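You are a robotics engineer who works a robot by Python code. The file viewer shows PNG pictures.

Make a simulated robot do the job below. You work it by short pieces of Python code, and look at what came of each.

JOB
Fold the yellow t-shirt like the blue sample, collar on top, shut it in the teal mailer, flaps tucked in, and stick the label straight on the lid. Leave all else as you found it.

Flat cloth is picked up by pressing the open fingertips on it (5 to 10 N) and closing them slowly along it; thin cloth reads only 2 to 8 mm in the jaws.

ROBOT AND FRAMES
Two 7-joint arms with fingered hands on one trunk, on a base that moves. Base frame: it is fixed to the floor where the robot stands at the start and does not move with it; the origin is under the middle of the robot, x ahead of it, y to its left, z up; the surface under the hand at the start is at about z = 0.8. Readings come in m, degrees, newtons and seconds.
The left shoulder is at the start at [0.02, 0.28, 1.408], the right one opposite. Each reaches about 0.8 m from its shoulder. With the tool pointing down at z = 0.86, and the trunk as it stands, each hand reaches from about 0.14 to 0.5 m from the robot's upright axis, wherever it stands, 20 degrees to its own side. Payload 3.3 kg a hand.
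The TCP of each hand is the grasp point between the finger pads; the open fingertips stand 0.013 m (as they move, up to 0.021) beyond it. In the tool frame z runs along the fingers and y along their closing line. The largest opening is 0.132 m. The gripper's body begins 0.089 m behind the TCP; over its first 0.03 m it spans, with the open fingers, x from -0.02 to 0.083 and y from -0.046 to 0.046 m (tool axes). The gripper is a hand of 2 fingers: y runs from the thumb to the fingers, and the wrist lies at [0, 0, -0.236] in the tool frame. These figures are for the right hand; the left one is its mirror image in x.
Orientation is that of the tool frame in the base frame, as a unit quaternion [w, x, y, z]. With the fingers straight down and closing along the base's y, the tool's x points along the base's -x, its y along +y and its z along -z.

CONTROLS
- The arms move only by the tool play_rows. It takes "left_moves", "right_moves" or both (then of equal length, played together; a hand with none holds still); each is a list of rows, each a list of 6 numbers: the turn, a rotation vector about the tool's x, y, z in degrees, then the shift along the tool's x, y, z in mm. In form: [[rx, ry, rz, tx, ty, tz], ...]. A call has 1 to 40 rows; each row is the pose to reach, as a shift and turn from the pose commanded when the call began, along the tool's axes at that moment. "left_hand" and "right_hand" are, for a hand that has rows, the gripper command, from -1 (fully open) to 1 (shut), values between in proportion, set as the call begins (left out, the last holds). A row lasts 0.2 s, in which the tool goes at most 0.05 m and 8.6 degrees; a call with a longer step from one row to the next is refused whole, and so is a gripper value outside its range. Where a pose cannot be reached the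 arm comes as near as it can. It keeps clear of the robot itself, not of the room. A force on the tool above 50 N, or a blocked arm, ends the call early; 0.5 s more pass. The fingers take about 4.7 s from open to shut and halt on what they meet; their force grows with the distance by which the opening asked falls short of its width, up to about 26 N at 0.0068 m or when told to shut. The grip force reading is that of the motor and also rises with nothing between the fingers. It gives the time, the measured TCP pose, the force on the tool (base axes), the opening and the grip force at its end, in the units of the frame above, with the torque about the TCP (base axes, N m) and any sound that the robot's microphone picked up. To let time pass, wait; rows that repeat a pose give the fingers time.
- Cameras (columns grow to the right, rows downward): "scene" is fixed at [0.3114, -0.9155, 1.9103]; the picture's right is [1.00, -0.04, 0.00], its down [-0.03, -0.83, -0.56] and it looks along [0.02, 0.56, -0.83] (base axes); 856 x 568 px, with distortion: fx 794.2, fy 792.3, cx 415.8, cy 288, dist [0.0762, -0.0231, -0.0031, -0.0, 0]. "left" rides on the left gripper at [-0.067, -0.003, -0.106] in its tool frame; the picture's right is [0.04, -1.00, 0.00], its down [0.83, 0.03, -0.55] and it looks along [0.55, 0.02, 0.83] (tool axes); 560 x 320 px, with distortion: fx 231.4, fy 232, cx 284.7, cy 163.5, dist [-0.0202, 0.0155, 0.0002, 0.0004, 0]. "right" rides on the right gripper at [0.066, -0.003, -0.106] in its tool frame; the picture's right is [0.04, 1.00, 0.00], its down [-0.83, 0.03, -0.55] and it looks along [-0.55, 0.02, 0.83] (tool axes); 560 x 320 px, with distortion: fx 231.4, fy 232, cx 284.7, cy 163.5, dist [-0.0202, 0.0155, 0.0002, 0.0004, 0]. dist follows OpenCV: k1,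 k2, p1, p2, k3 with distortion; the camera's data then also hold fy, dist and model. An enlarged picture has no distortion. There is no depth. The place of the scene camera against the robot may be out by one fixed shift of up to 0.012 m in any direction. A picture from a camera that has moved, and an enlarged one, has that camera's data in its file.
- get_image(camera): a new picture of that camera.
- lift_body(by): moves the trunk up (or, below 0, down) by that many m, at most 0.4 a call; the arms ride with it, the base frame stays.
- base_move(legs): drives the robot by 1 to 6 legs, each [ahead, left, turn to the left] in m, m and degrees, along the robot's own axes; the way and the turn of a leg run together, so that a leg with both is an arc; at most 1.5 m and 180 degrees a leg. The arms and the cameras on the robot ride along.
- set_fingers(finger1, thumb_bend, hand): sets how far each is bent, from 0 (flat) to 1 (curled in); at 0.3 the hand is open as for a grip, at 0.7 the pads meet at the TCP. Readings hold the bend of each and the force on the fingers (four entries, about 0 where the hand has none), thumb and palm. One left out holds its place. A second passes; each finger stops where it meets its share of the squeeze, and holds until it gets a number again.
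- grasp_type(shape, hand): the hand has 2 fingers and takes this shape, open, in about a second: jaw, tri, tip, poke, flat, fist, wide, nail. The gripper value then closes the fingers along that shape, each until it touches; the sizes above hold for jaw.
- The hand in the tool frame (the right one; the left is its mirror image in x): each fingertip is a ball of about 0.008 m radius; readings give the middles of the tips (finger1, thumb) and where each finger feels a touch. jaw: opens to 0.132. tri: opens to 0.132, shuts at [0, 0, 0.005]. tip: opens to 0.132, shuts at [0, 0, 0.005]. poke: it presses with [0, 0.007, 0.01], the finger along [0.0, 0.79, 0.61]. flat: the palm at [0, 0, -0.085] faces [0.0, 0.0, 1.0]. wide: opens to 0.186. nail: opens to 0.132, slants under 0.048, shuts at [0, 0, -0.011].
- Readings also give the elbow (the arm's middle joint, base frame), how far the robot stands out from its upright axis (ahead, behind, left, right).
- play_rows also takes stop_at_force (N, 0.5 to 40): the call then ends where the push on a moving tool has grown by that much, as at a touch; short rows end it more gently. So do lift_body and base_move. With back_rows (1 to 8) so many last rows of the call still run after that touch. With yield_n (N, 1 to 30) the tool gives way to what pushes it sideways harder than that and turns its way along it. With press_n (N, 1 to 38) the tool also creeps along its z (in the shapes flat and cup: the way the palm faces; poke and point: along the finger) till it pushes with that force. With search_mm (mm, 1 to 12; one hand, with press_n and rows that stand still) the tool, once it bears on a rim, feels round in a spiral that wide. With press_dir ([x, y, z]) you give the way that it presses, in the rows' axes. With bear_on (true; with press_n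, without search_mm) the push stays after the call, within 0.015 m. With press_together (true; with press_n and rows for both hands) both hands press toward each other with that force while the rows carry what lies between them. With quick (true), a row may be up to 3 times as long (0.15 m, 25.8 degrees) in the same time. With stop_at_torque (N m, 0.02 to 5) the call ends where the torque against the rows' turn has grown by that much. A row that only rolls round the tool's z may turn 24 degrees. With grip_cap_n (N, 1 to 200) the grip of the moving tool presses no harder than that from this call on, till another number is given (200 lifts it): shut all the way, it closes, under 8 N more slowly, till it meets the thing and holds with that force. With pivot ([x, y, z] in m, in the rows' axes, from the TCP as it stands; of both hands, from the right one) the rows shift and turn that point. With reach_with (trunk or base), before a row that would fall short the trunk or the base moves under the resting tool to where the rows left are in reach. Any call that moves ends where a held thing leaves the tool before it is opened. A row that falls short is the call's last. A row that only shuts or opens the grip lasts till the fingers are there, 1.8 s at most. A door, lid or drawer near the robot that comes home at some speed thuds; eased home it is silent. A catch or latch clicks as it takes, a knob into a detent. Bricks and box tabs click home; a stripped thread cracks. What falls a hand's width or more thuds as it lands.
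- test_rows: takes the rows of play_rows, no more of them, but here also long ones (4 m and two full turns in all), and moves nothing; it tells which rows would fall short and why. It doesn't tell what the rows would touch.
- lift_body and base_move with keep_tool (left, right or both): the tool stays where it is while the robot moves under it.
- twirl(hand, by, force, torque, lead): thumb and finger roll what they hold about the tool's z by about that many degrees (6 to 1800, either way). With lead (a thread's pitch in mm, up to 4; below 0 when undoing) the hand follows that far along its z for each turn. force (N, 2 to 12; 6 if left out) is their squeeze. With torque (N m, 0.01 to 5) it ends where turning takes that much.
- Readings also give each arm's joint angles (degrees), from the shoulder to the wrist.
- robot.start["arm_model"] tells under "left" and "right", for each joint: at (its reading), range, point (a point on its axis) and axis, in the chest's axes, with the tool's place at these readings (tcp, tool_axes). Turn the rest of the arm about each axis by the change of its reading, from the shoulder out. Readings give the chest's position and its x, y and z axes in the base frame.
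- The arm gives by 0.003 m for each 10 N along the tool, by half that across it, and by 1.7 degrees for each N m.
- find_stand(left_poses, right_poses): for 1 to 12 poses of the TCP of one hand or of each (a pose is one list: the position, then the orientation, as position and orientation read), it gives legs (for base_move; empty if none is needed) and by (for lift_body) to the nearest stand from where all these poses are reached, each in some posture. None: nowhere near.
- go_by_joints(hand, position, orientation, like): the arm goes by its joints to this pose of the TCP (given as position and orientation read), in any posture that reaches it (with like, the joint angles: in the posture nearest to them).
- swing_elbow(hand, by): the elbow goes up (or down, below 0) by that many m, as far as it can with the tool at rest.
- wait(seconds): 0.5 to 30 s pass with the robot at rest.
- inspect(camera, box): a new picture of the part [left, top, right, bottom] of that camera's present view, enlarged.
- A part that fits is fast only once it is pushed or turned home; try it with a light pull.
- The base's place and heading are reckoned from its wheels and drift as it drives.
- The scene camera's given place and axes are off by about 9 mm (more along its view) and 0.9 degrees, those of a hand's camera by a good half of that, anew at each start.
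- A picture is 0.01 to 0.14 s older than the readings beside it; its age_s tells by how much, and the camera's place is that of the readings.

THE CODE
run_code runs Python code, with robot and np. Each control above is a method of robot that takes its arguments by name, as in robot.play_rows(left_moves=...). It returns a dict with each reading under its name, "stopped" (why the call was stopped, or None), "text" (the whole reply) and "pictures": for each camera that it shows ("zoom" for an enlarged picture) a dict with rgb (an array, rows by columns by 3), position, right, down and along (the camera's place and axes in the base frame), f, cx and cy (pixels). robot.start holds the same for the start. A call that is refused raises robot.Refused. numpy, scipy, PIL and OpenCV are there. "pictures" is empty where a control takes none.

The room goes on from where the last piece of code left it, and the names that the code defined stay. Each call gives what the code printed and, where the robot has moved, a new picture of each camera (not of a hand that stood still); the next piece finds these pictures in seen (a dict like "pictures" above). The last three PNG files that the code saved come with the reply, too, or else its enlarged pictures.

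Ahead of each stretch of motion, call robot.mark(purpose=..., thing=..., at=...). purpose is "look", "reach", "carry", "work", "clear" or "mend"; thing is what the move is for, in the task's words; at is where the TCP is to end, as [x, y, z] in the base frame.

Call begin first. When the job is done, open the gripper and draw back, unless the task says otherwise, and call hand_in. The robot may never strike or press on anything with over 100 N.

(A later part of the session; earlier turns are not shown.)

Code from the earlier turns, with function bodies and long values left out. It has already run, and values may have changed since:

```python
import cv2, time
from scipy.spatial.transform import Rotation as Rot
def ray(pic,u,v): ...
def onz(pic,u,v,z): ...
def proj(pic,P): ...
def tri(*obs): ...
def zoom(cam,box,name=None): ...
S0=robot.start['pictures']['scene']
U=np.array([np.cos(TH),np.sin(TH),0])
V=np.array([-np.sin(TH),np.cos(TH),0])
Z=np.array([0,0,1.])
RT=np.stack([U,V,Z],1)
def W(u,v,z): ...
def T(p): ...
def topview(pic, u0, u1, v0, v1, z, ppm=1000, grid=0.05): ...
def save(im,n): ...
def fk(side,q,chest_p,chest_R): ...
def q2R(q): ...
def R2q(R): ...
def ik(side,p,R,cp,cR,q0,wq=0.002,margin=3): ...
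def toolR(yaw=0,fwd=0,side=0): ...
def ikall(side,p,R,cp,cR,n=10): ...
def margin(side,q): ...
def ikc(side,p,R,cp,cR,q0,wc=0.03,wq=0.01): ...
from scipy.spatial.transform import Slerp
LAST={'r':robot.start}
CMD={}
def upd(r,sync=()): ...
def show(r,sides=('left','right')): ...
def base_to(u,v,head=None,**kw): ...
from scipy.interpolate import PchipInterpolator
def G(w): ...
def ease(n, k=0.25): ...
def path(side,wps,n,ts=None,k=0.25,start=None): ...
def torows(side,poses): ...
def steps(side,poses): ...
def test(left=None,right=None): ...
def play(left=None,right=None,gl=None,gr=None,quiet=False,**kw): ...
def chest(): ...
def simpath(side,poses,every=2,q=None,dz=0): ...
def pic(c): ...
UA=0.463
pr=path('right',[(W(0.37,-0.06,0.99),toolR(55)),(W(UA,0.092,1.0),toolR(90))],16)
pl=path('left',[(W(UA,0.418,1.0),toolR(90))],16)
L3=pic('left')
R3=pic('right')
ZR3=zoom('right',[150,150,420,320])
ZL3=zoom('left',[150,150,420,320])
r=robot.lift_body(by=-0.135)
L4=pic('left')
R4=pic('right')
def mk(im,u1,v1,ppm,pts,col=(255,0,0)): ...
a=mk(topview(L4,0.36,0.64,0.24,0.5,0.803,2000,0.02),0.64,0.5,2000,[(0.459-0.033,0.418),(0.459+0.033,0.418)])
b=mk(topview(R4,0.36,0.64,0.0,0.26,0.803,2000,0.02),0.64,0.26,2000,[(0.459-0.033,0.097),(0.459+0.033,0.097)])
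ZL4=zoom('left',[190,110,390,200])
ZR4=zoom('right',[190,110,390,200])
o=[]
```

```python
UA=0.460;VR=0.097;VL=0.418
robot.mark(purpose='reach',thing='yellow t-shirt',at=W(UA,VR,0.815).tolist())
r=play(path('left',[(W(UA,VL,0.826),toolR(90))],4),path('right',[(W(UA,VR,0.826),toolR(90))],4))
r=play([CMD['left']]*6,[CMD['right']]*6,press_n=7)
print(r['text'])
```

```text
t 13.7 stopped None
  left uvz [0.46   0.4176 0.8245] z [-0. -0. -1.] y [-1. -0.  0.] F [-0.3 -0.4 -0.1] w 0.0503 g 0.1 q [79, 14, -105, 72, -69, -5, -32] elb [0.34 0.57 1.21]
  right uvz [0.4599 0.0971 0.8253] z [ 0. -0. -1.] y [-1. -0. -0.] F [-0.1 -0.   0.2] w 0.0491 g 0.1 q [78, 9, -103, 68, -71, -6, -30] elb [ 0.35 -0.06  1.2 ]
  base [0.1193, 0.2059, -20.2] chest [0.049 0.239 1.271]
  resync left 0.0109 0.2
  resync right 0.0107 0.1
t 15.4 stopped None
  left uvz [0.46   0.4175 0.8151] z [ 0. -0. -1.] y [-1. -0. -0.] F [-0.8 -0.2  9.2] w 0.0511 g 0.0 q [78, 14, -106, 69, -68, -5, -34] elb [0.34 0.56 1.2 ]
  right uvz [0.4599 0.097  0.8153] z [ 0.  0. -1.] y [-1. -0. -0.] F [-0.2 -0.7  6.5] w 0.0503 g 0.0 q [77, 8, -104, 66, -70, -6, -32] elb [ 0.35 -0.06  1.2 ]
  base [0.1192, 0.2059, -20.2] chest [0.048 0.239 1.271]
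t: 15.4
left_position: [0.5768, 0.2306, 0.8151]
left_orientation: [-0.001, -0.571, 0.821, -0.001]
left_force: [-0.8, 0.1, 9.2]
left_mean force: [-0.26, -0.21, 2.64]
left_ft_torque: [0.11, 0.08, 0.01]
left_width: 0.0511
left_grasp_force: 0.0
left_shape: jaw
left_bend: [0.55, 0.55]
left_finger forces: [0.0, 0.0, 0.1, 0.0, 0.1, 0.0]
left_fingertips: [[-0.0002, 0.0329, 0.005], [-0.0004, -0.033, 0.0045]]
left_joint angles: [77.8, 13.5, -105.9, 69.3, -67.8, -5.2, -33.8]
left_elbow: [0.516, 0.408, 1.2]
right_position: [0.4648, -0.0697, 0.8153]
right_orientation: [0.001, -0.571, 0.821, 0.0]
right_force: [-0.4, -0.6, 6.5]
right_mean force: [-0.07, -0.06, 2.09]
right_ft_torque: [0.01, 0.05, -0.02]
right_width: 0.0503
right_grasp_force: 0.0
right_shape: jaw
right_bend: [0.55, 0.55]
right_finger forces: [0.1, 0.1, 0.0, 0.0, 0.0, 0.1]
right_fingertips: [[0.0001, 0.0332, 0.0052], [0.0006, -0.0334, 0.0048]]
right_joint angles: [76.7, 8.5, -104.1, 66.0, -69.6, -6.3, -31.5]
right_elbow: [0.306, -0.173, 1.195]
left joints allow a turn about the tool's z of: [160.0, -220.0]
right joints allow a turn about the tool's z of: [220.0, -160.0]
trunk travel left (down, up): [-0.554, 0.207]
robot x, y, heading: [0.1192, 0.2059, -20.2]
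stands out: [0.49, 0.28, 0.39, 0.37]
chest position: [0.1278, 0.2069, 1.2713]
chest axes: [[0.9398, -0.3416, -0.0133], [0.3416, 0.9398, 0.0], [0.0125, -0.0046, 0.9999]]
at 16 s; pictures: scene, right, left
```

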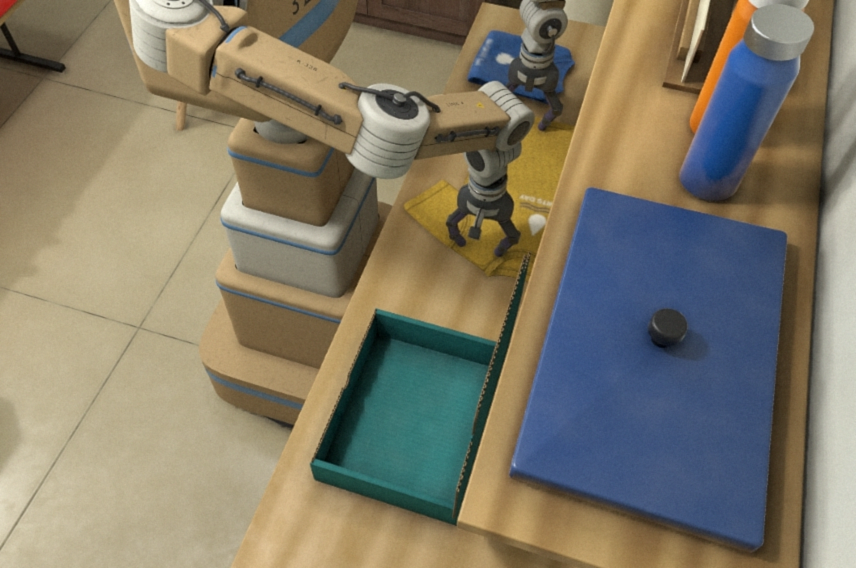

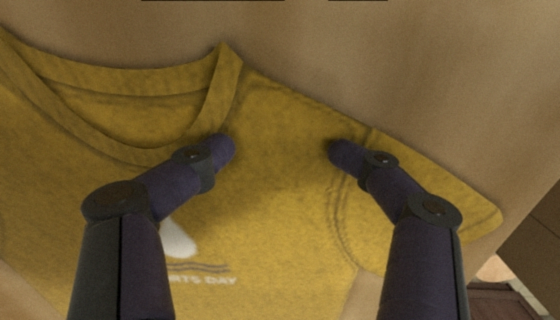

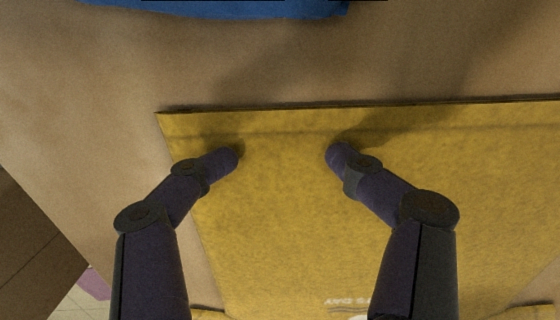

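```python
robot.mark(purpose='work',thing='yellow t-shirt',at=W(UA,VR,0.815).tolist())
r=play([CMD['left']]*11,[CMD['right']]*11,1,1,press_n=7)
for s in ('left','right'): print(r[s+'_fingertips'],r[s+'_finger forces'],r[s+'_bend'])
a=zoom('left',[170,80,400,220]);b=zoom('right',[170,80,400,220])
save(np.hstack([a['rgb'],b['rgb']]),'a.png')
zoom('scene',[390,80,590,290],'b.png');
```

```text
resync left 0.0021 0.2
  resync right 0.0022 0.0
t 20.3 stopped None
  left uvz [0.46   0.4176 0.813 ] z [-0. -0. -1.] y [-1. -0.  0.] F [-0.8 -0.9  7.2] w 0.0105 g 26.1 q [78, 13, -106, 69, -68, -5, -34] elb [0.34 0.56 1.2 ]
  right uvz [0.4595 0.0974 0.8132] z [ 0.  0. -1.] y [-1. -0. -0.] F [ 0.8 -0.   6.5] w 0.0101 g 25.8 q [76, 8, -104, 66, -69, -6, -32] elb [ 0.35 -0.06  1.19]
  base [0.1193, 0.2059, -20.2] chest [0.048 0.239 1.271]
[[-0.0003, 0.0196, 0.0031], [-0.0003, 0.0025, 0.0026]] [0.0, 0.0, 0.1, 0.0, 0.0, 0.1] [0.65, 0.7]
[[0.0004, 0.0179, 0.0033], [0.0003, 0.0015, 0.0024]] [0.0, 0.1, 0.1, 0.0, 0.0, 0.0] [0.65, 0.7]
at 20 s; pictures: scene, right, left, a.png, b.png
```

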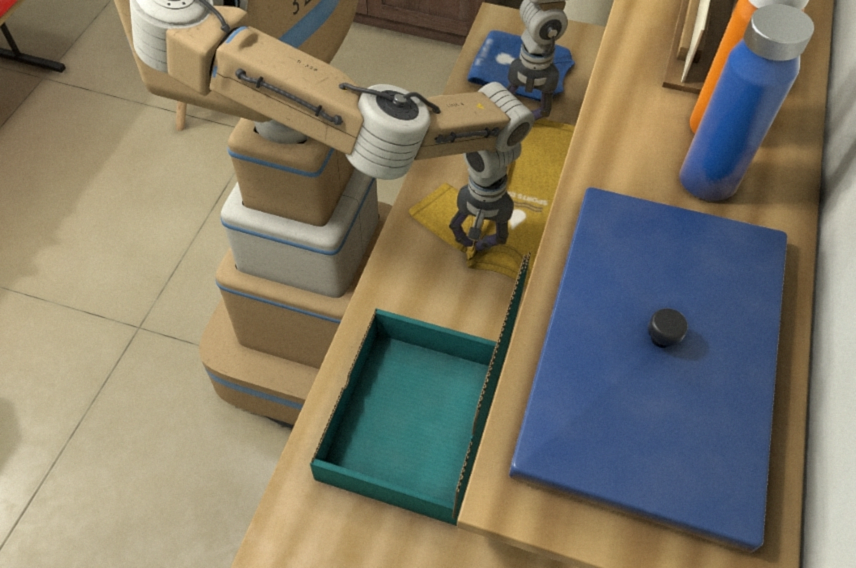

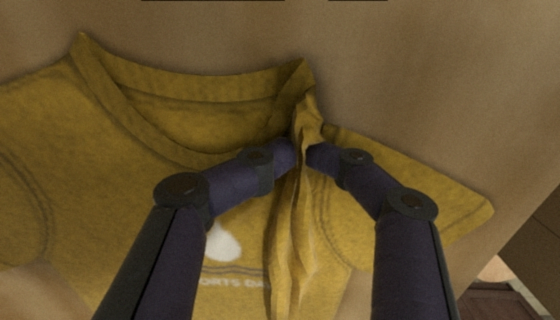

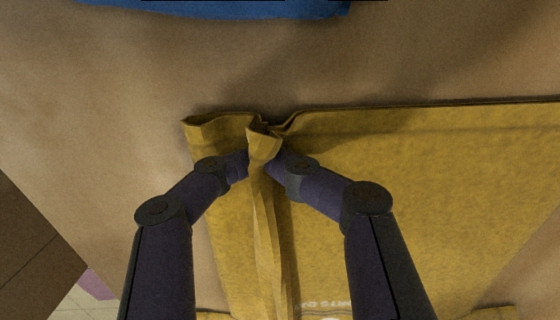

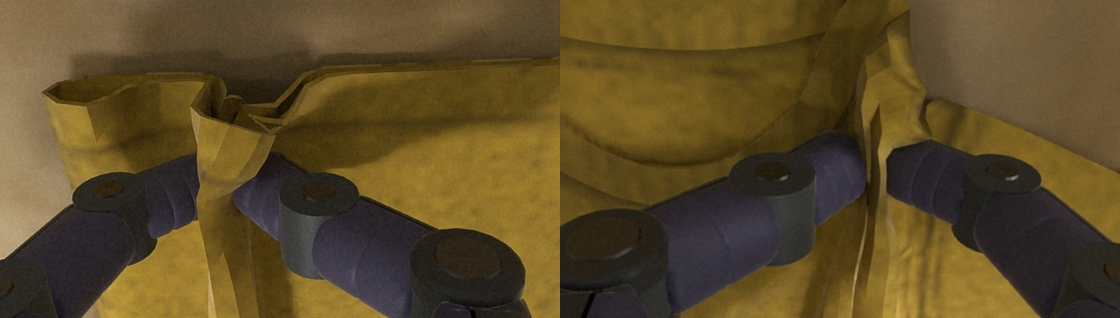

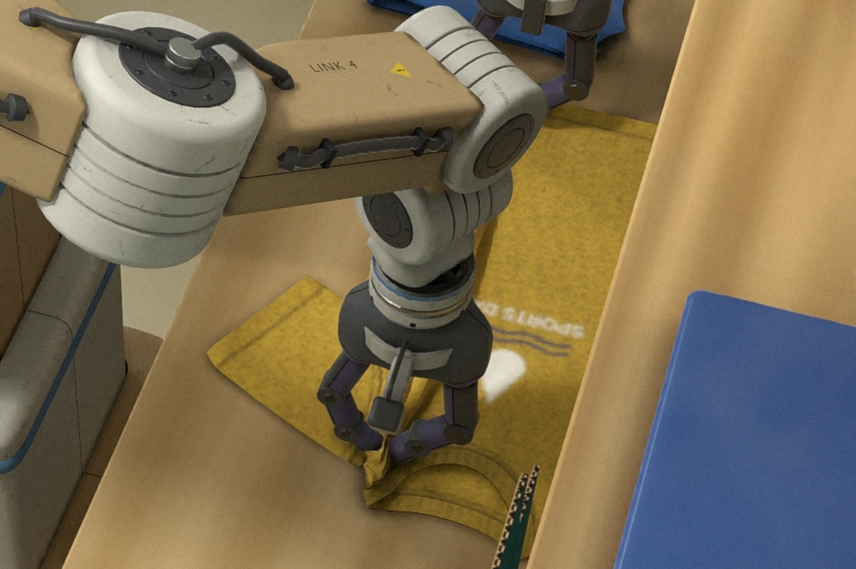

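```python
for z in (0.7,0.75,0.8,0.85): print(z,[onz(S0,*p,z).round(3) for p in ((150,318),(308,316),(297,205))])
for z in (0.45,0.5,0.55): print(z,[onz(S0,*p,z).round(3) for p in ((329,265),)])
for ub in (0.049,0.085):
  for h in (1.27,1.22,1.18):
    c=W(ub,0.239,h)
    for u in (0.57,0.59,0.61):
        q,e,a=ikc('right',W(u,VR,0.825),toolR(90,0,0),c,RT,np.array([77,8,-104,66,-70,-6,-32.]))
        print(ub,h,u,np.round(q).astype(int),'err %.3f %.1f'%(e,a))
```

```text
0.7 [array([-0.131, -0.141,  0.7  ]), array([ 0.148, -0.148,  0.7  ]), array([0.118, 0.113, 0.7  ])]
0.75 [array([-0.113, -0.173,  0.75 ]), array([ 0.155, -0.18 ,  0.75 ]), array([0.126, 0.071, 0.75 ])]
0.8 [array([-0.095, -0.205,  0.8  ]), array([ 0.162, -0.211,  0.8  ]), array([0.134, 0.028, 0.8  ])]
0.85 [array([-0.077, -0.237,  0.85 ]), array([ 0.169, -0.243,  0.85 ]), array([ 0.142, -0.014,  0.85 ])]
0.45 [array([0.157, 0.146, 0.45 ])]
0.5 [array([0.163, 0.109, 0.5  ])]
0.55 [array([0.168, 0.073, 0.55 ])]
0.049 1.27 0.57 [  78  -13 -146   21  -47   40  -32] err 0.009 3.3
0.049 1.27 0.59 [  78  -13 -146   20  -45   39  -32] err 0.015 5.8
0.049 1.27 0.61 [  78  -12 -146   19  -42   38  -31] err 0.023 8.3
0.049 1.22 0.57 [  85  -14 -146   24  -52   45  -33] err 0.004 1.5
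0.049 1.22 0.59 [  84  -13 -146   23  -50   44  -33] err 0.010 4.0
0.049 1.22 0.61 [  84  -12 -146   21  -47   43  -32] err 0.017 6.6
0.049 1.18 0.57 [  90  -14 -146   26  -56   48  -34] err 0.001 0.6
0.049 1.18 0.59 [  90  -13 -146   25  -53   48  -34] err 0.007 3.1
0.049 1.18 0.61 [  89  -12 -146   24  -51   47  -33] err 0.014 5.6
0.085 1.27 0.57 [  79  -11 -135   27  -57   31  -38] err 0.000 0.0
0.085 1.27 0.59 [  78  -14 -146   22  -49   41  -32] err 0.003 1.4
0.085 1.27 0.61 [  78  -13 -146   20  -47   40  -32] err 0.010 3.8
0.085 1.22 0.57 [  86   -6 -121   37  -68   21  -42] err 0.000 0.0
0.085 1.22 0.59 [  86  -12 -142   29  -55   41  -34] err 0.000 0.0
0.085 1.22 0.61 [  85  -14 -146   23  -52   45  -33] err 0.005 2.0
0.085 1.18 0.57 [  91   -3 -117   43  -72   20  -41] err 0.000 0.0
0.085 1.18 0.59 [  92  -10 -135   33  -63   38  -38] err 0.000 0.0
0.085 1.18 0.61 [  90  -14 -146   26  -55   48  -34] err 0.003 1.1
at 20 s; pictures: none, as the robot has not moved
```

```python
def both(wps,n,ts=None,k=0.25,vl=None,vr=None):
    vl=VL if vl is None else vl; vr=VR if vr is None else vr
    return (path('left',[(W(u,vl,z),toolR(90,f,-s)) for u,z,f,s in wps],n,ts,k),
            path('right',[(W(u,vr,z),toolR(90,f,s)) for u,z,f,s in wps],n,ts,k))
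robot.mark(purpose='work',thing='yellow t-shirt',at=W(0.30,VR,1.115).tolist())
pl,pr=both([(0.452,0.895,0,6)],6)
r=play(pl,pr)
a=zoom('left',[130,40,430,300]);b=zoom('right',[130,40,430,300])
save(np.hstack([a['rgb'],b['rgb']]),'a.png')
zoom('scene',[390,80,590,290],'b.png');
pl,pr=both([(0.40,1.0,-5,25),(0.305,1.112,-15,45)],16)
test(pl,pr);simpath('right',pr,4);simpath('left',pl,4);
```

```text
t 22.1 stopped None
  left uvz [0.4511 0.418  0.8928] z [-0.   -0.09 -1.  ] y [-1.  0.  0.] F [ 0.3 -0.1 -0.2] w 0.0097 g 25.8 q [87, 23, -102, 88, -71, 0, -26] elb [0.34 0.61 1.25]
  right uvz [0.4523 0.0971 0.8919] z [-0.    0.11 -0.99] y [-1. -0.  0.] F [-0.2  0.5  0.1] w 0.0101 g 26.7 q [85, 18, -100, 84, -73, -1, -24] elb [ 0.35 -0.1   1.24]
  base [0.1192, 0.2059, -20.2] chest [0.049 0.239 1.271]
L steps (np.float64(0.0203), np.float64(3.4))
R steps (np.float64(0.0203), np.float64(3.4))
every row is in reach
left fingertips at the last pose, as now bent (base frame): [[0.413, 0.293, 1.111], [0.427, 0.285, 1.109]]
right fingertips at the last pose, as now bent (base frame): [[0.303, -0.01, 1.111], [0.32, -0.014, 1.108]]
   3 [0.432 0.097 0.943] [  99   27 -111   99  -59   11  -17] err 0.000 0.0 elb [ 0.34 -0.14  1.3 ] j5 [0.43 0.02 1.24]
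   7 [0.392 0.097 1.012] [ 103   41 -104  111  -56   20  -16] err 0.000 0.0 elb [ 0.3  -0.21  1.31] j5 [ 0.4  -0.03  1.29]
   11 [0.342 0.097 1.075] [105  53 -99 120 -53  32 -14] err 0.000 0.0 elb [ 0.26 -0.25  1.32] j5 [ 0.37 -0.08  1.32]
   15 [0.305 0.097 1.112] [103  60 -92 127 -51  39 -11] err 0.000 0.0 elb [ 0.24 -0.28  1.31] j5 [ 0.34 -0.1   1.33]
   3 [0.432 0.418 0.943] [ 100   30 -112   99  -59   12  -21] err 0.000 0.0 elb [0.33 0.65 1.3 ] j5 [0.43 0.49 1.24]
   7 [0.392 0.418 1.012] [ 104   44 -106  110  -57   23  -21] err 0.000 0.0 elb [0.29 0.71 1.32] j5 [0.4  0.55 1.29]
   11 [0.342 0.418 1.075] [ 108   56 -101  118  -56   36  -20] err 0.000 0.0 elb [0.24 0.75 1.32] j5 [0.36 0.59 1.32]
   15 [0.305 0.418 1.112] [107  63 -96 124 -54  43 -17] err 0.000 0.0 elb [0.21 0.77 1.31] j5 [0.33 0.61 1.33]
at 23 s; pictures: scene, right, left, a.png, b.png
```

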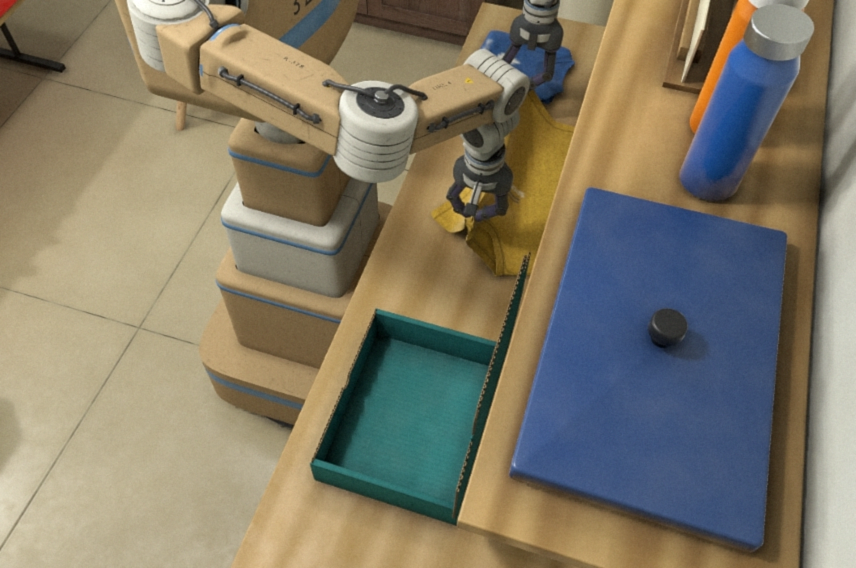

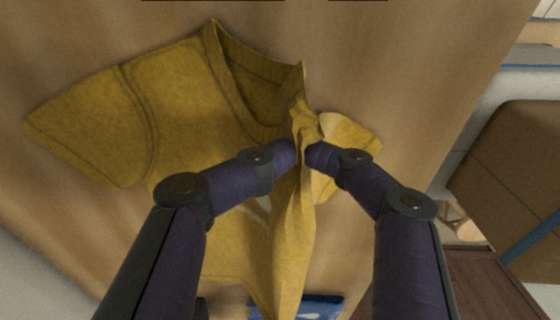

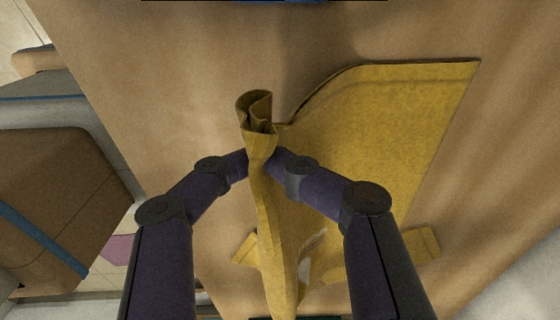

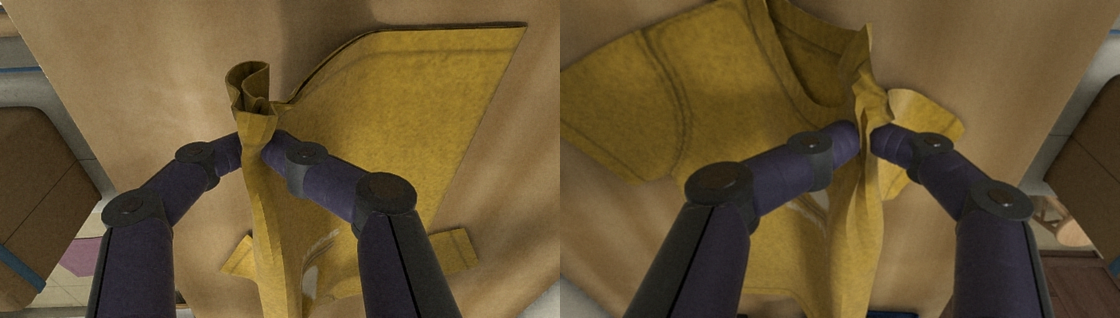

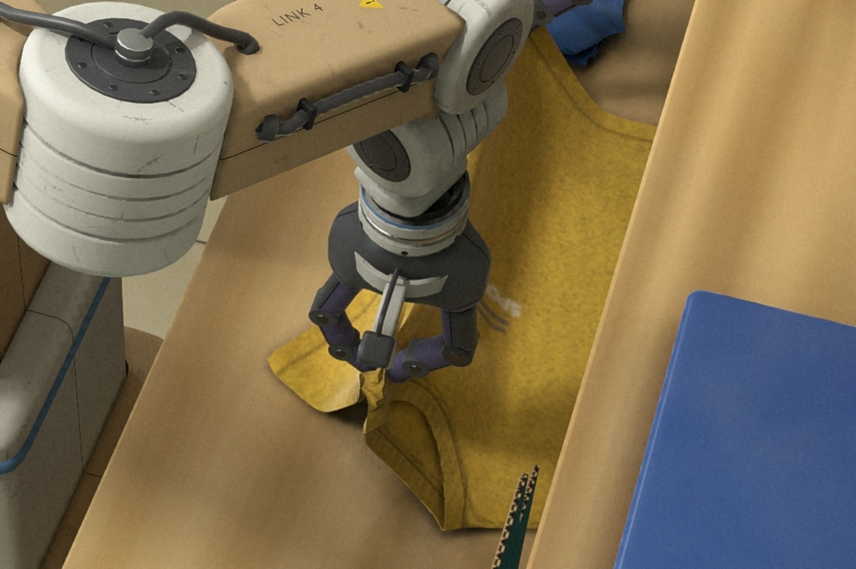

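```python
r=play(pl,pr)
zoom('scene',[330,0,600,300],'a.png')
a=zoom('left',[130,0,430,200]);b=zoom('right',[130,0,430,200])
save(np.hstack([a['rgb'],b['rgb']]),'b.png')
L5=pic('left');R5=pic('right');S5=pic('scene')
```

```text
t 26.3 stopped None
  left uvz [0.3041 0.4169 1.1099] z [-0.26 -0.68 -0.69] y [-0.96  0.19  0.18] F [ 0.5 -0.5 -0.4] w 0.0094 g 25.4 q [92, 63, -76, 124, -65, 42, -20] elb [0.22 0.77 1.28]
  right uvz [0.3051 0.0967 1.1091] z [-0.26  0.68 -0.68] y [-0.97 -0.18  0.18] F [-0.7  0.9 -0.2] w 0.0101 g 26.2 q [91, 59, -76, 126, -60, 37, -12] elb [ 0.24 -0.28  1.28]
  base [0.1193, 0.2059, -20.2] chest [0.047 0.239 1.272]
at 27 s; pictures: scene, right, left, a.png, b.png
```

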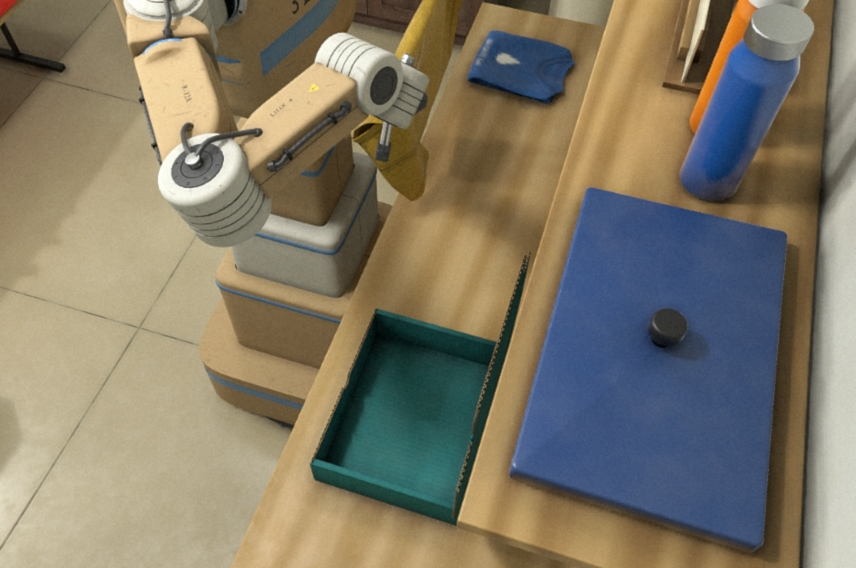

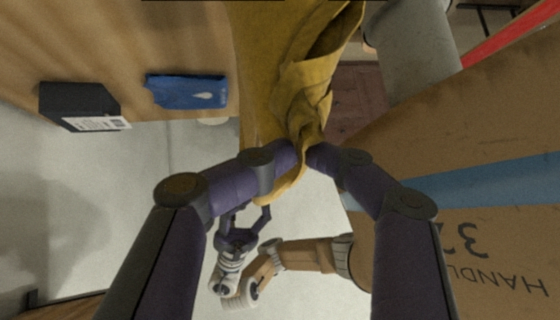

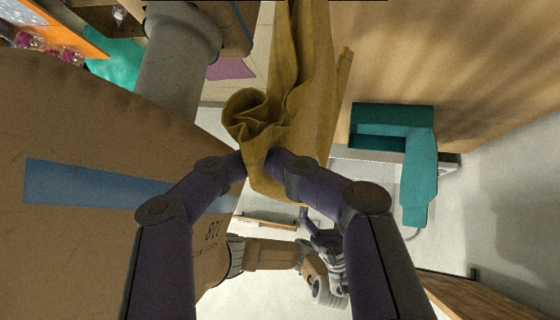

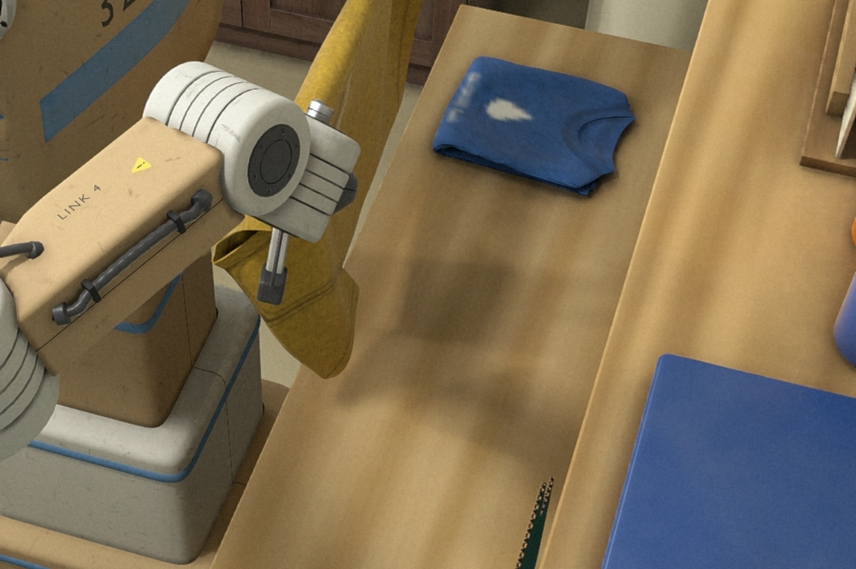

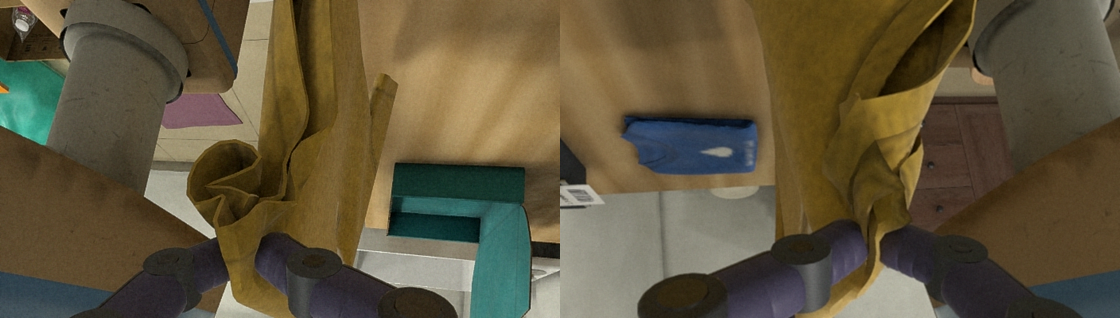

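```python
p,e=tri((S5,419,197),(L5,346,47));print('tip',T(p),e)
ZL5a=zoom('left',[330,90,480,250]);ZL5b=zoom('left',[390,240,560,320]);ZR5a=zoom('right',[0,60,180,160]);ZR5b=zoom('right',[0,250,140,320])
save(np.vstack([np.hstack([ZL5a['rgb'],ZL5b['rgb']]),np.hstack([ZR5a['rgb'],ZR5b['rgb']])]),'a.png')
p,e=tri((S5,461,524),(L5,412,281));print('shelf',T(p),e)
```

```text
tip [0.3207 0.1411 0.8241] [0.0051, 0.0051]
shelf [ 0.6181 -0.5571  1.3425] [0.0337, 0.0337]
at 27 s; pictures: a.png
```

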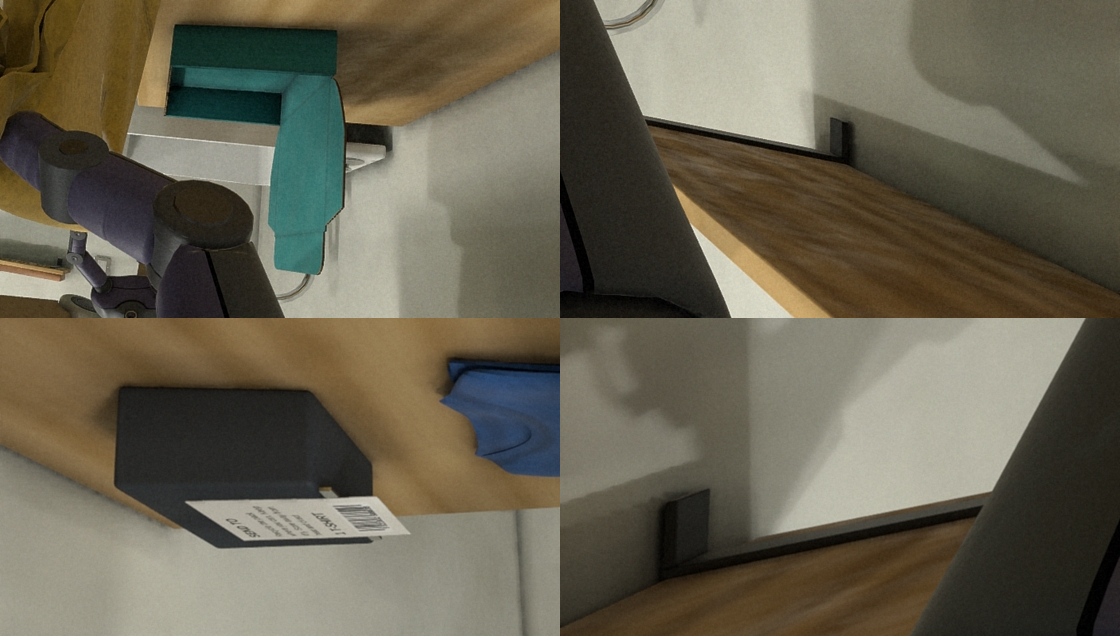

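```python
o,d1=ray(S5,611,2);_,d2=ray(S5,461,524);n=np.cross(d1,d2)
for px in ((130,197),(240,317),(128,212),(222,317)):
    oo,dd=ray(ZL5b,*px);t=(o-oo)@n/(dd@n);print(px,T(oo+t*dd))
def onu(P,x,y,u):
    oo,dd=ray(P,x,y);return T(oo+dd*(u-oo@U)/(dd@U))
def onv(P,x,y,v):
    oo,dd=ray(P,x,y);return T(oo+dd*(v-oo@V)/(dd@V))
def ont(P,x,y,z): return T(onz(P,x,y,z))
print('wall junction',onu(ZL5b,290,165,0.84),onu(ZL5b,559,288,0.84))
for px in ((173,25),(337,31),(171,66),(335,76)):print(px,onv(ZL5a,*px,-0.115))
for px in ((322,274),(325,232),(343,205),(343,90),(276,268),(271,228)):print(px,onu(ZL5a,*px,0.565))
pl,pr=both([(0.325,1.085,-15,43),(0.45,0.955,-3,22),(0.55,0.86,8,5),(0.585,0.826,12,0)],24)
test(pl,pr);simpath('right',pr,4);simpath('left',pl,4);
```

```text
(130, 197) [ 0.5789 -0.1687  1.2858]
(240, 317) [ 0.5775 -0.0036  1.299 ]
(128, 212) [ 0.5794 -0.1729  1.2975]
(222, 317) [ 0.5781 -0.0247  1.3077]
wall junction [ 0.84   -0.4877  1.2882] [ 0.84   -0.1718  1.2845]
(173, 25) [ 0.3383 -0.115   0.8092]
(337, 31) [ 0.5538 -0.115   0.8074]
(171, 66) [ 0.3419 -0.115   0.8732]
(335, 76) [ 0.5537 -0.115   0.8723]
(322, 274) [ 0.565  -0.1639  1.1316]
(325, 232) [ 0.565  -0.1599  1.0762]
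(343, 205) [ 0.565  -0.1041  1.0448]
(343, 90) [ 0.565  -0.1183  0.8899]
(276, 268) [ 0.565  -0.3881  1.133 ]
(271, 228) [ 0.565  -0.4409  1.0594]
L steps (np.float64(0.0204), np.float64(3.0))
R steps (np.float64(0.0204), np.float64(3.0))
every row is in reach
left fingertips at the last pose, as now bent (base frame): [[0.677, 0.194, 0.817], [0.692, 0.188, 0.822]]
right fingertips at the last pose, as now bent (base frame): [[0.566, -0.108, 0.816], [0.582, -0.114, 0.821]]
   3 [0.329 0.097 1.081] [ 94  55 -85 120 -60  35 -18] err 0.000 0.0 elb [ 0.26 -0.26  1.29] j5 [ 0.37 -0.09  1.31]
   7 [0.382 0.097 1.022] [ 96  45 -96 109 -59  25 -22] err 0.000 0.0 elb [ 0.29 -0.22  1.29] j5 [ 0.4  -0.06  1.28]
   11 [0.44  0.097 0.965] [  95   34 -103   95  -59   16  -26] err 0.000 0.0 elb [ 0.33 -0.17  1.29] j5 [ 0.44 -0.02  1.25]
   15 [0.499 0.097 0.908] [  92   20 -110   78  -58   10  -30] err 0.000 0.0 elb [ 0.35 -0.11  1.27] j5 [0.48 0.03 1.21]
   19 [0.557 0.097 0.853] [  86    4 -119   52  -55    9  -35] err 0.000 0.0 elb [ 0.36 -0.03  1.24] j5 [0.5  0.08 1.15]
   23 [0.585 0.097 0.826] [  78   -9 -125   26  -53   14  -43] err 0.000 0.0 elb [0.34 0.03 1.2 ] j5 [0.51 0.11 1.12]
   3 [0.329 0.418 1.081] [ 99  58 -92 117 -59  39 -24] err 0.000 0.0 elb [0.24 0.76 1.3 ] j5 [0.36 0.6  1.31]
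   7 [0.382 0.418 1.022] [  99   48 -100  108  -59   28  -27] err 0.000 0.0 elb [0.27 0.72 1.3 ] j5 [0.4  0.57 1.28]
   11 [0.44  0.418 0.965] [  96   36 -106   95  -59   19  -30] err 0.000 0.0 elb [0.31 0.68 1.29] j5 [0.44 0.53 1.25]
   15 [0.499 0.418 0.908] [  93   23 -112   78  -57   12  -33] err 0.000 0.0 elb [0.34 0.62 1.27] j5 [0.47 0.48 1.21]
   19 [0.557 0.418 0.853] [  87    7 -120   54  -53    9  -37] err 0.000 0.0 elb [0.35 0.54 1.24] j5 [0.5  0.43 1.15]
   23 [0.585 0.418 0.826] [  79   -3 -123   31  -53   12  -45] err 0.000 0.0 elb [0.34 0.48 1.2 ] j5 [0.51 0.41 1.12]
at 27 s; pictures: scene
```

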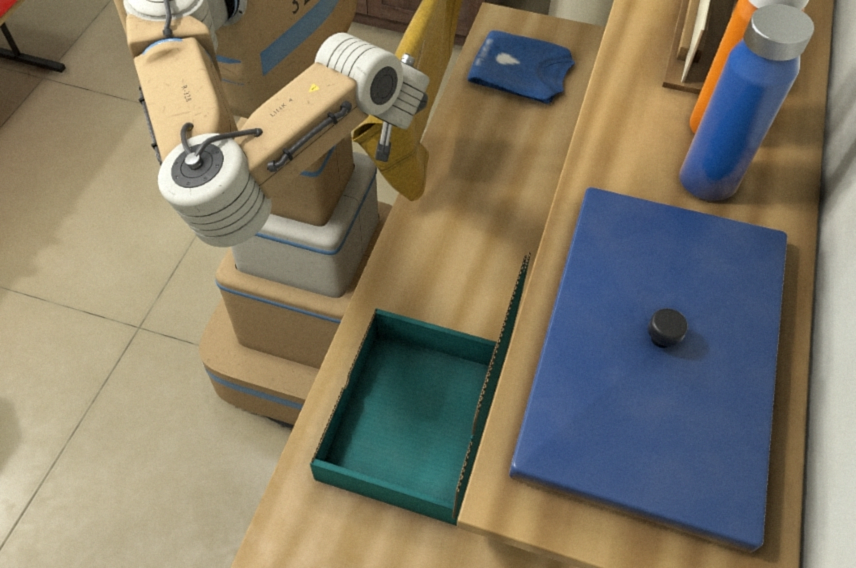

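```python
robot.mark(purpose='work',thing='yellow t-shirt',at=W(0.625,VR,0.828).tolist())
pl,pr=both([(0.306,1.095,-15,44),(0.322,1.078,-14,42)],4)
r=play(pl,pr)
r=robot.base_move(legs=[[0.045,0,0]]);upd(r,('left','right'));show(r)
zoom('scene',[330,0,600,300],'a.png');
```

```text
t 28.1 stopped None
  left uvz [0.3208 0.4169 1.0751] z [-0.24 -0.65 -0.72] y [-0.97  0.16  0.18] F [ 0.  -0.6 -0.4] w 0.0094 g 25.9 q [91, 60, -81, 121, -65, 36, -23] elb [0.23 0.76 1.28]
  right uvz [0.3223 0.0968 1.0753] z [-0.24  0.65 -0.72] y [-0.97 -0.16  0.18] F [-0.4  1.   0.3] w 0.0101 g 25.6 q [89, 56, -79, 123, -62, 32, -16] elb [ 0.26 -0.26  1.27]
  base [0.1193, 0.2059, -20.2] chest [0.048 0.239 1.272]
t 29.6 stopped None
  left uvz [0.3672 0.4174 1.0756] z [-0.24 -0.65 -0.72] y [-0.97  0.16  0.18] F [ 0.3 -1.1 -0.4] w 0.0094 g 25.9 q [91, 60, -81, 120, -65, 36, -23] elb [0.28 0.76 1.28]
  right uvz [0.3681 0.0971 1.0751] z [-0.24  0.65 -0.72] y [-0.97 -0.16  0.18] F [-0.1  0.9 -0.2] w 0.0101 g 26.2 q [89, 56, -79, 123, -62, 32, -16] elb [ 0.3  -0.26  1.27]
  base [0.1669, 0.1932, -20.0] chest [0.093 0.239 1.272]
at 30 s; pictures: scene, right, left, a.png
```

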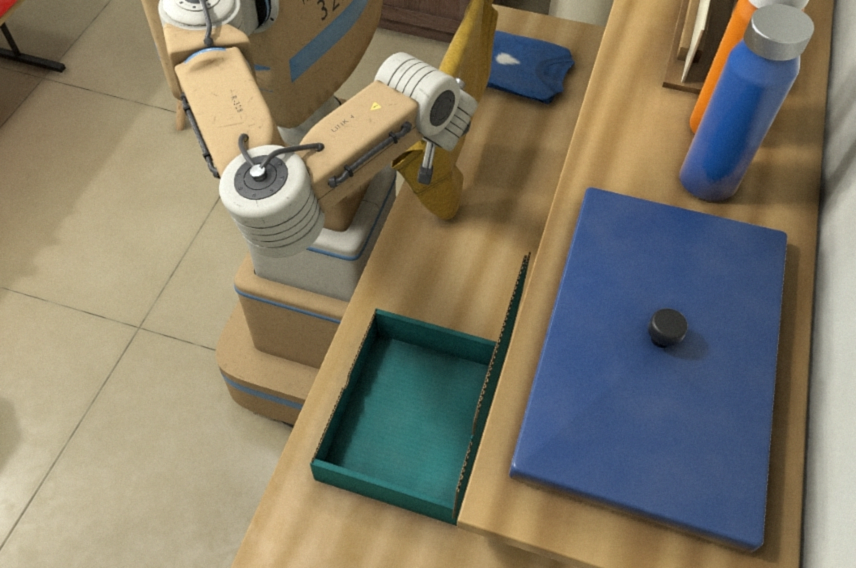

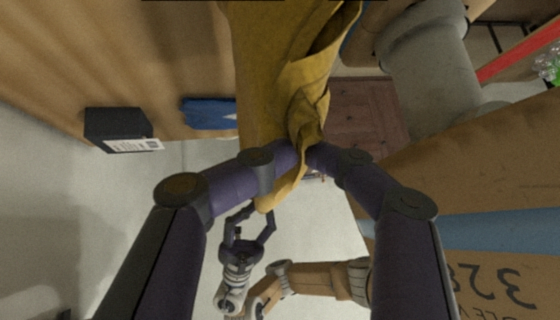

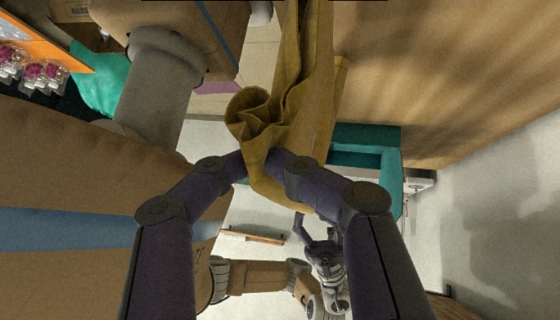

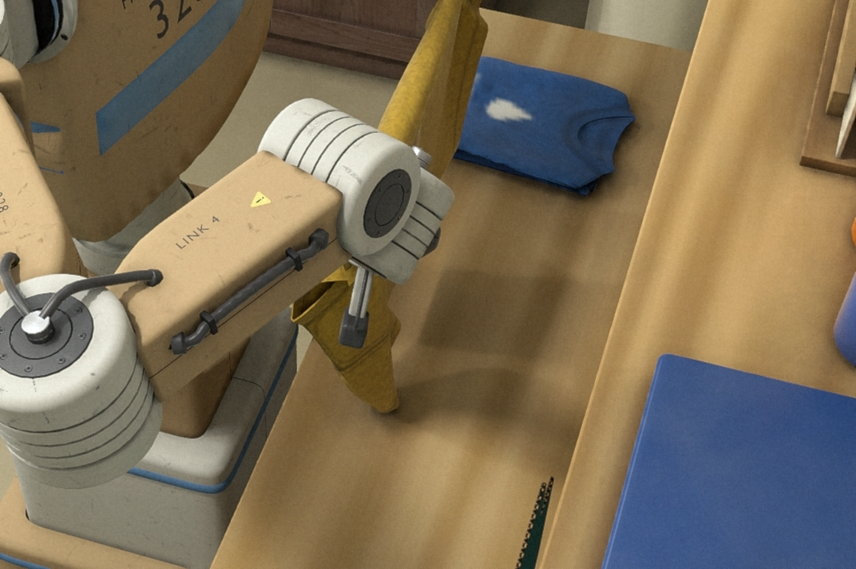

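```python
L6=pic('left');S6=pic('scene')
a=zoom('left',[290,20,400,130]);b=zoom('scene',[390,130,510,240])
save(a['rgb'],'a.png');save(b['rgb'],'b.png')
p,e=tri((S6,451,219),(L6,343,56));print('tip',T(p),e, ont(S6,451,219,0.8),ont(L6,343,56,0.8))
```

```text
tip [0.3847 0.1411 0.785 ] [0.0024, 0.0024] [0.3901 0.1292 0.8   ] [0.3829 0.1589 0.8   ]
at 32 s; pictures: a.png, b.png
```

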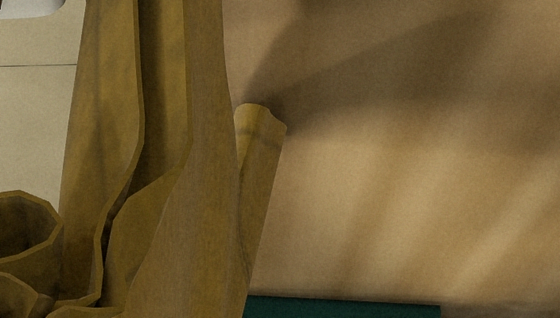

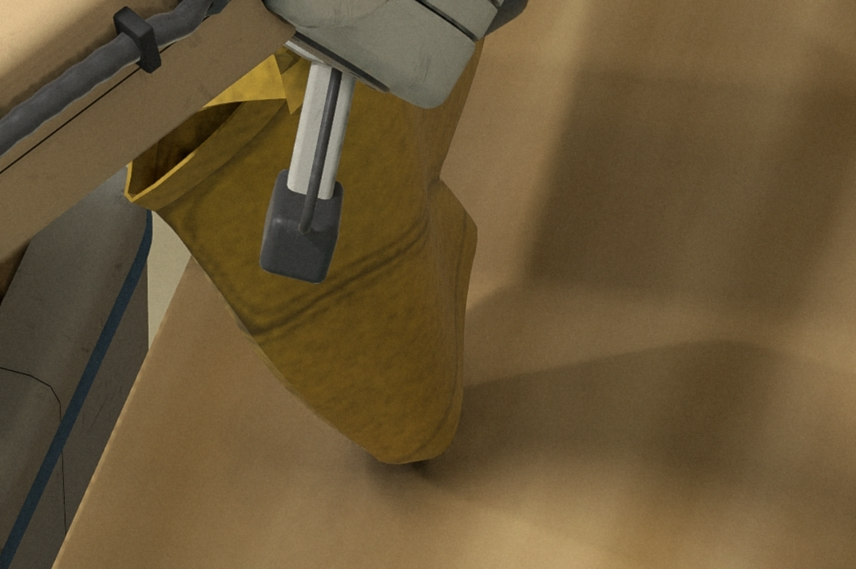

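```python
robot.mark(purpose='work',thing='yellow t-shirt',at=W(0.655,VR,0.834).tolist())
pl,pr=both([(0.49,0.95,4,22),(0.60,0.862,17,6),(0.65,0.836,22,0)],22)
t=test(pl,pr);simpath('right',pr,4)
if 'every row is in reach' in t['text']:
    r=play(pl,pr)
    L7=pic('left');R7=pic('right');S7=pic('scene')
    zoom('scene',[390,80,600,300],'a.png')
    save(np.hstack([topview(L7,0.26,0.8,-0.05,0.55,0.803),topview(R7,0.26,0.8,-0.05,0.55,0.803)]),'b.png')
```

```text
L steps (np.float64(0.0208), np.float64(3.1))
R steps (np.float64(0.0208), np.float64(3.2))
every row is in reach
left fingertips at the last pose, as now bent (base frame): [[0.739, 0.17, 0.827], [0.753, 0.165, 0.834]]
right fingertips at the last pose, as now bent (base frame): [[0.628, -0.13, 0.827], [0.643, -0.135, 0.834]]
   3 [0.396 0.097 1.043] [ 93  52 -89 119 -59  25 -19] err 0.000 0.0 elb [ 0.32 -0.25  1.28] j5 [ 0.42 -0.08  1.29]
   7 [0.453 0.097 0.984] [ 92  43 -96 110 -59  11 -21] err 0.000 0.0 elb [ 0.35 -0.21  1.28] j5 [ 0.45 -0.04  1.26]
   11 [0.514 0.097 0.929] [  89   32 -102   97  -58   -2  -24] err 0.000 0.0 elb [ 0.38 -0.17  1.26] j5 [ 0.48 -0.    1.22]
   15 [0.578 0.097 0.877] [  86   19 -108   78  -55   -9  -30] err 0.000 0.0 elb [ 0.4  -0.1   1.24] j5 [0.51 0.04 1.17]
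   19 [0.637 0.097 0.842] [  81    5 -114   54  -50   -9  -37] err 0.000 0.0 elb [ 0.4  -0.04  1.21] j5 [0.54 0.08 1.13]
   21 [0.65  0.097 0.836] [  80    2 -116   47  -49   -8  -40] err 0.000 0.0 elb [ 0.4  -0.02  1.21] j5 [0.54 0.09 1.12]
t 36.6 stopped None
  left uvz [0.6505 0.4172 0.837 ] z [ 0.38 -0.   -0.93] y [-0.93  0.   -0.38] F [-0.4 -0.1  0.2] w 0.0082 g 26.0 q [78, 9, -106, 51, -52, -15, -48] elb [0.39 0.54 1.2 ]
  right uvz [0.6494 0.098  0.8364] z [ 0.37  0.   -0.93] y [-0.93 -0.   -0.37] F [0.2 0.2 0. ] w 0.0097 g 25.8 q [78, 3, -107, 47, -53, -14, -45] elb [ 0.39 -0.03  1.2 ]
  base [0.1668, 0.1932, -20.0] chest [0.094 0.239 1.272]
at 37 s; pictures: scene, right, left, a.png, b.png
```

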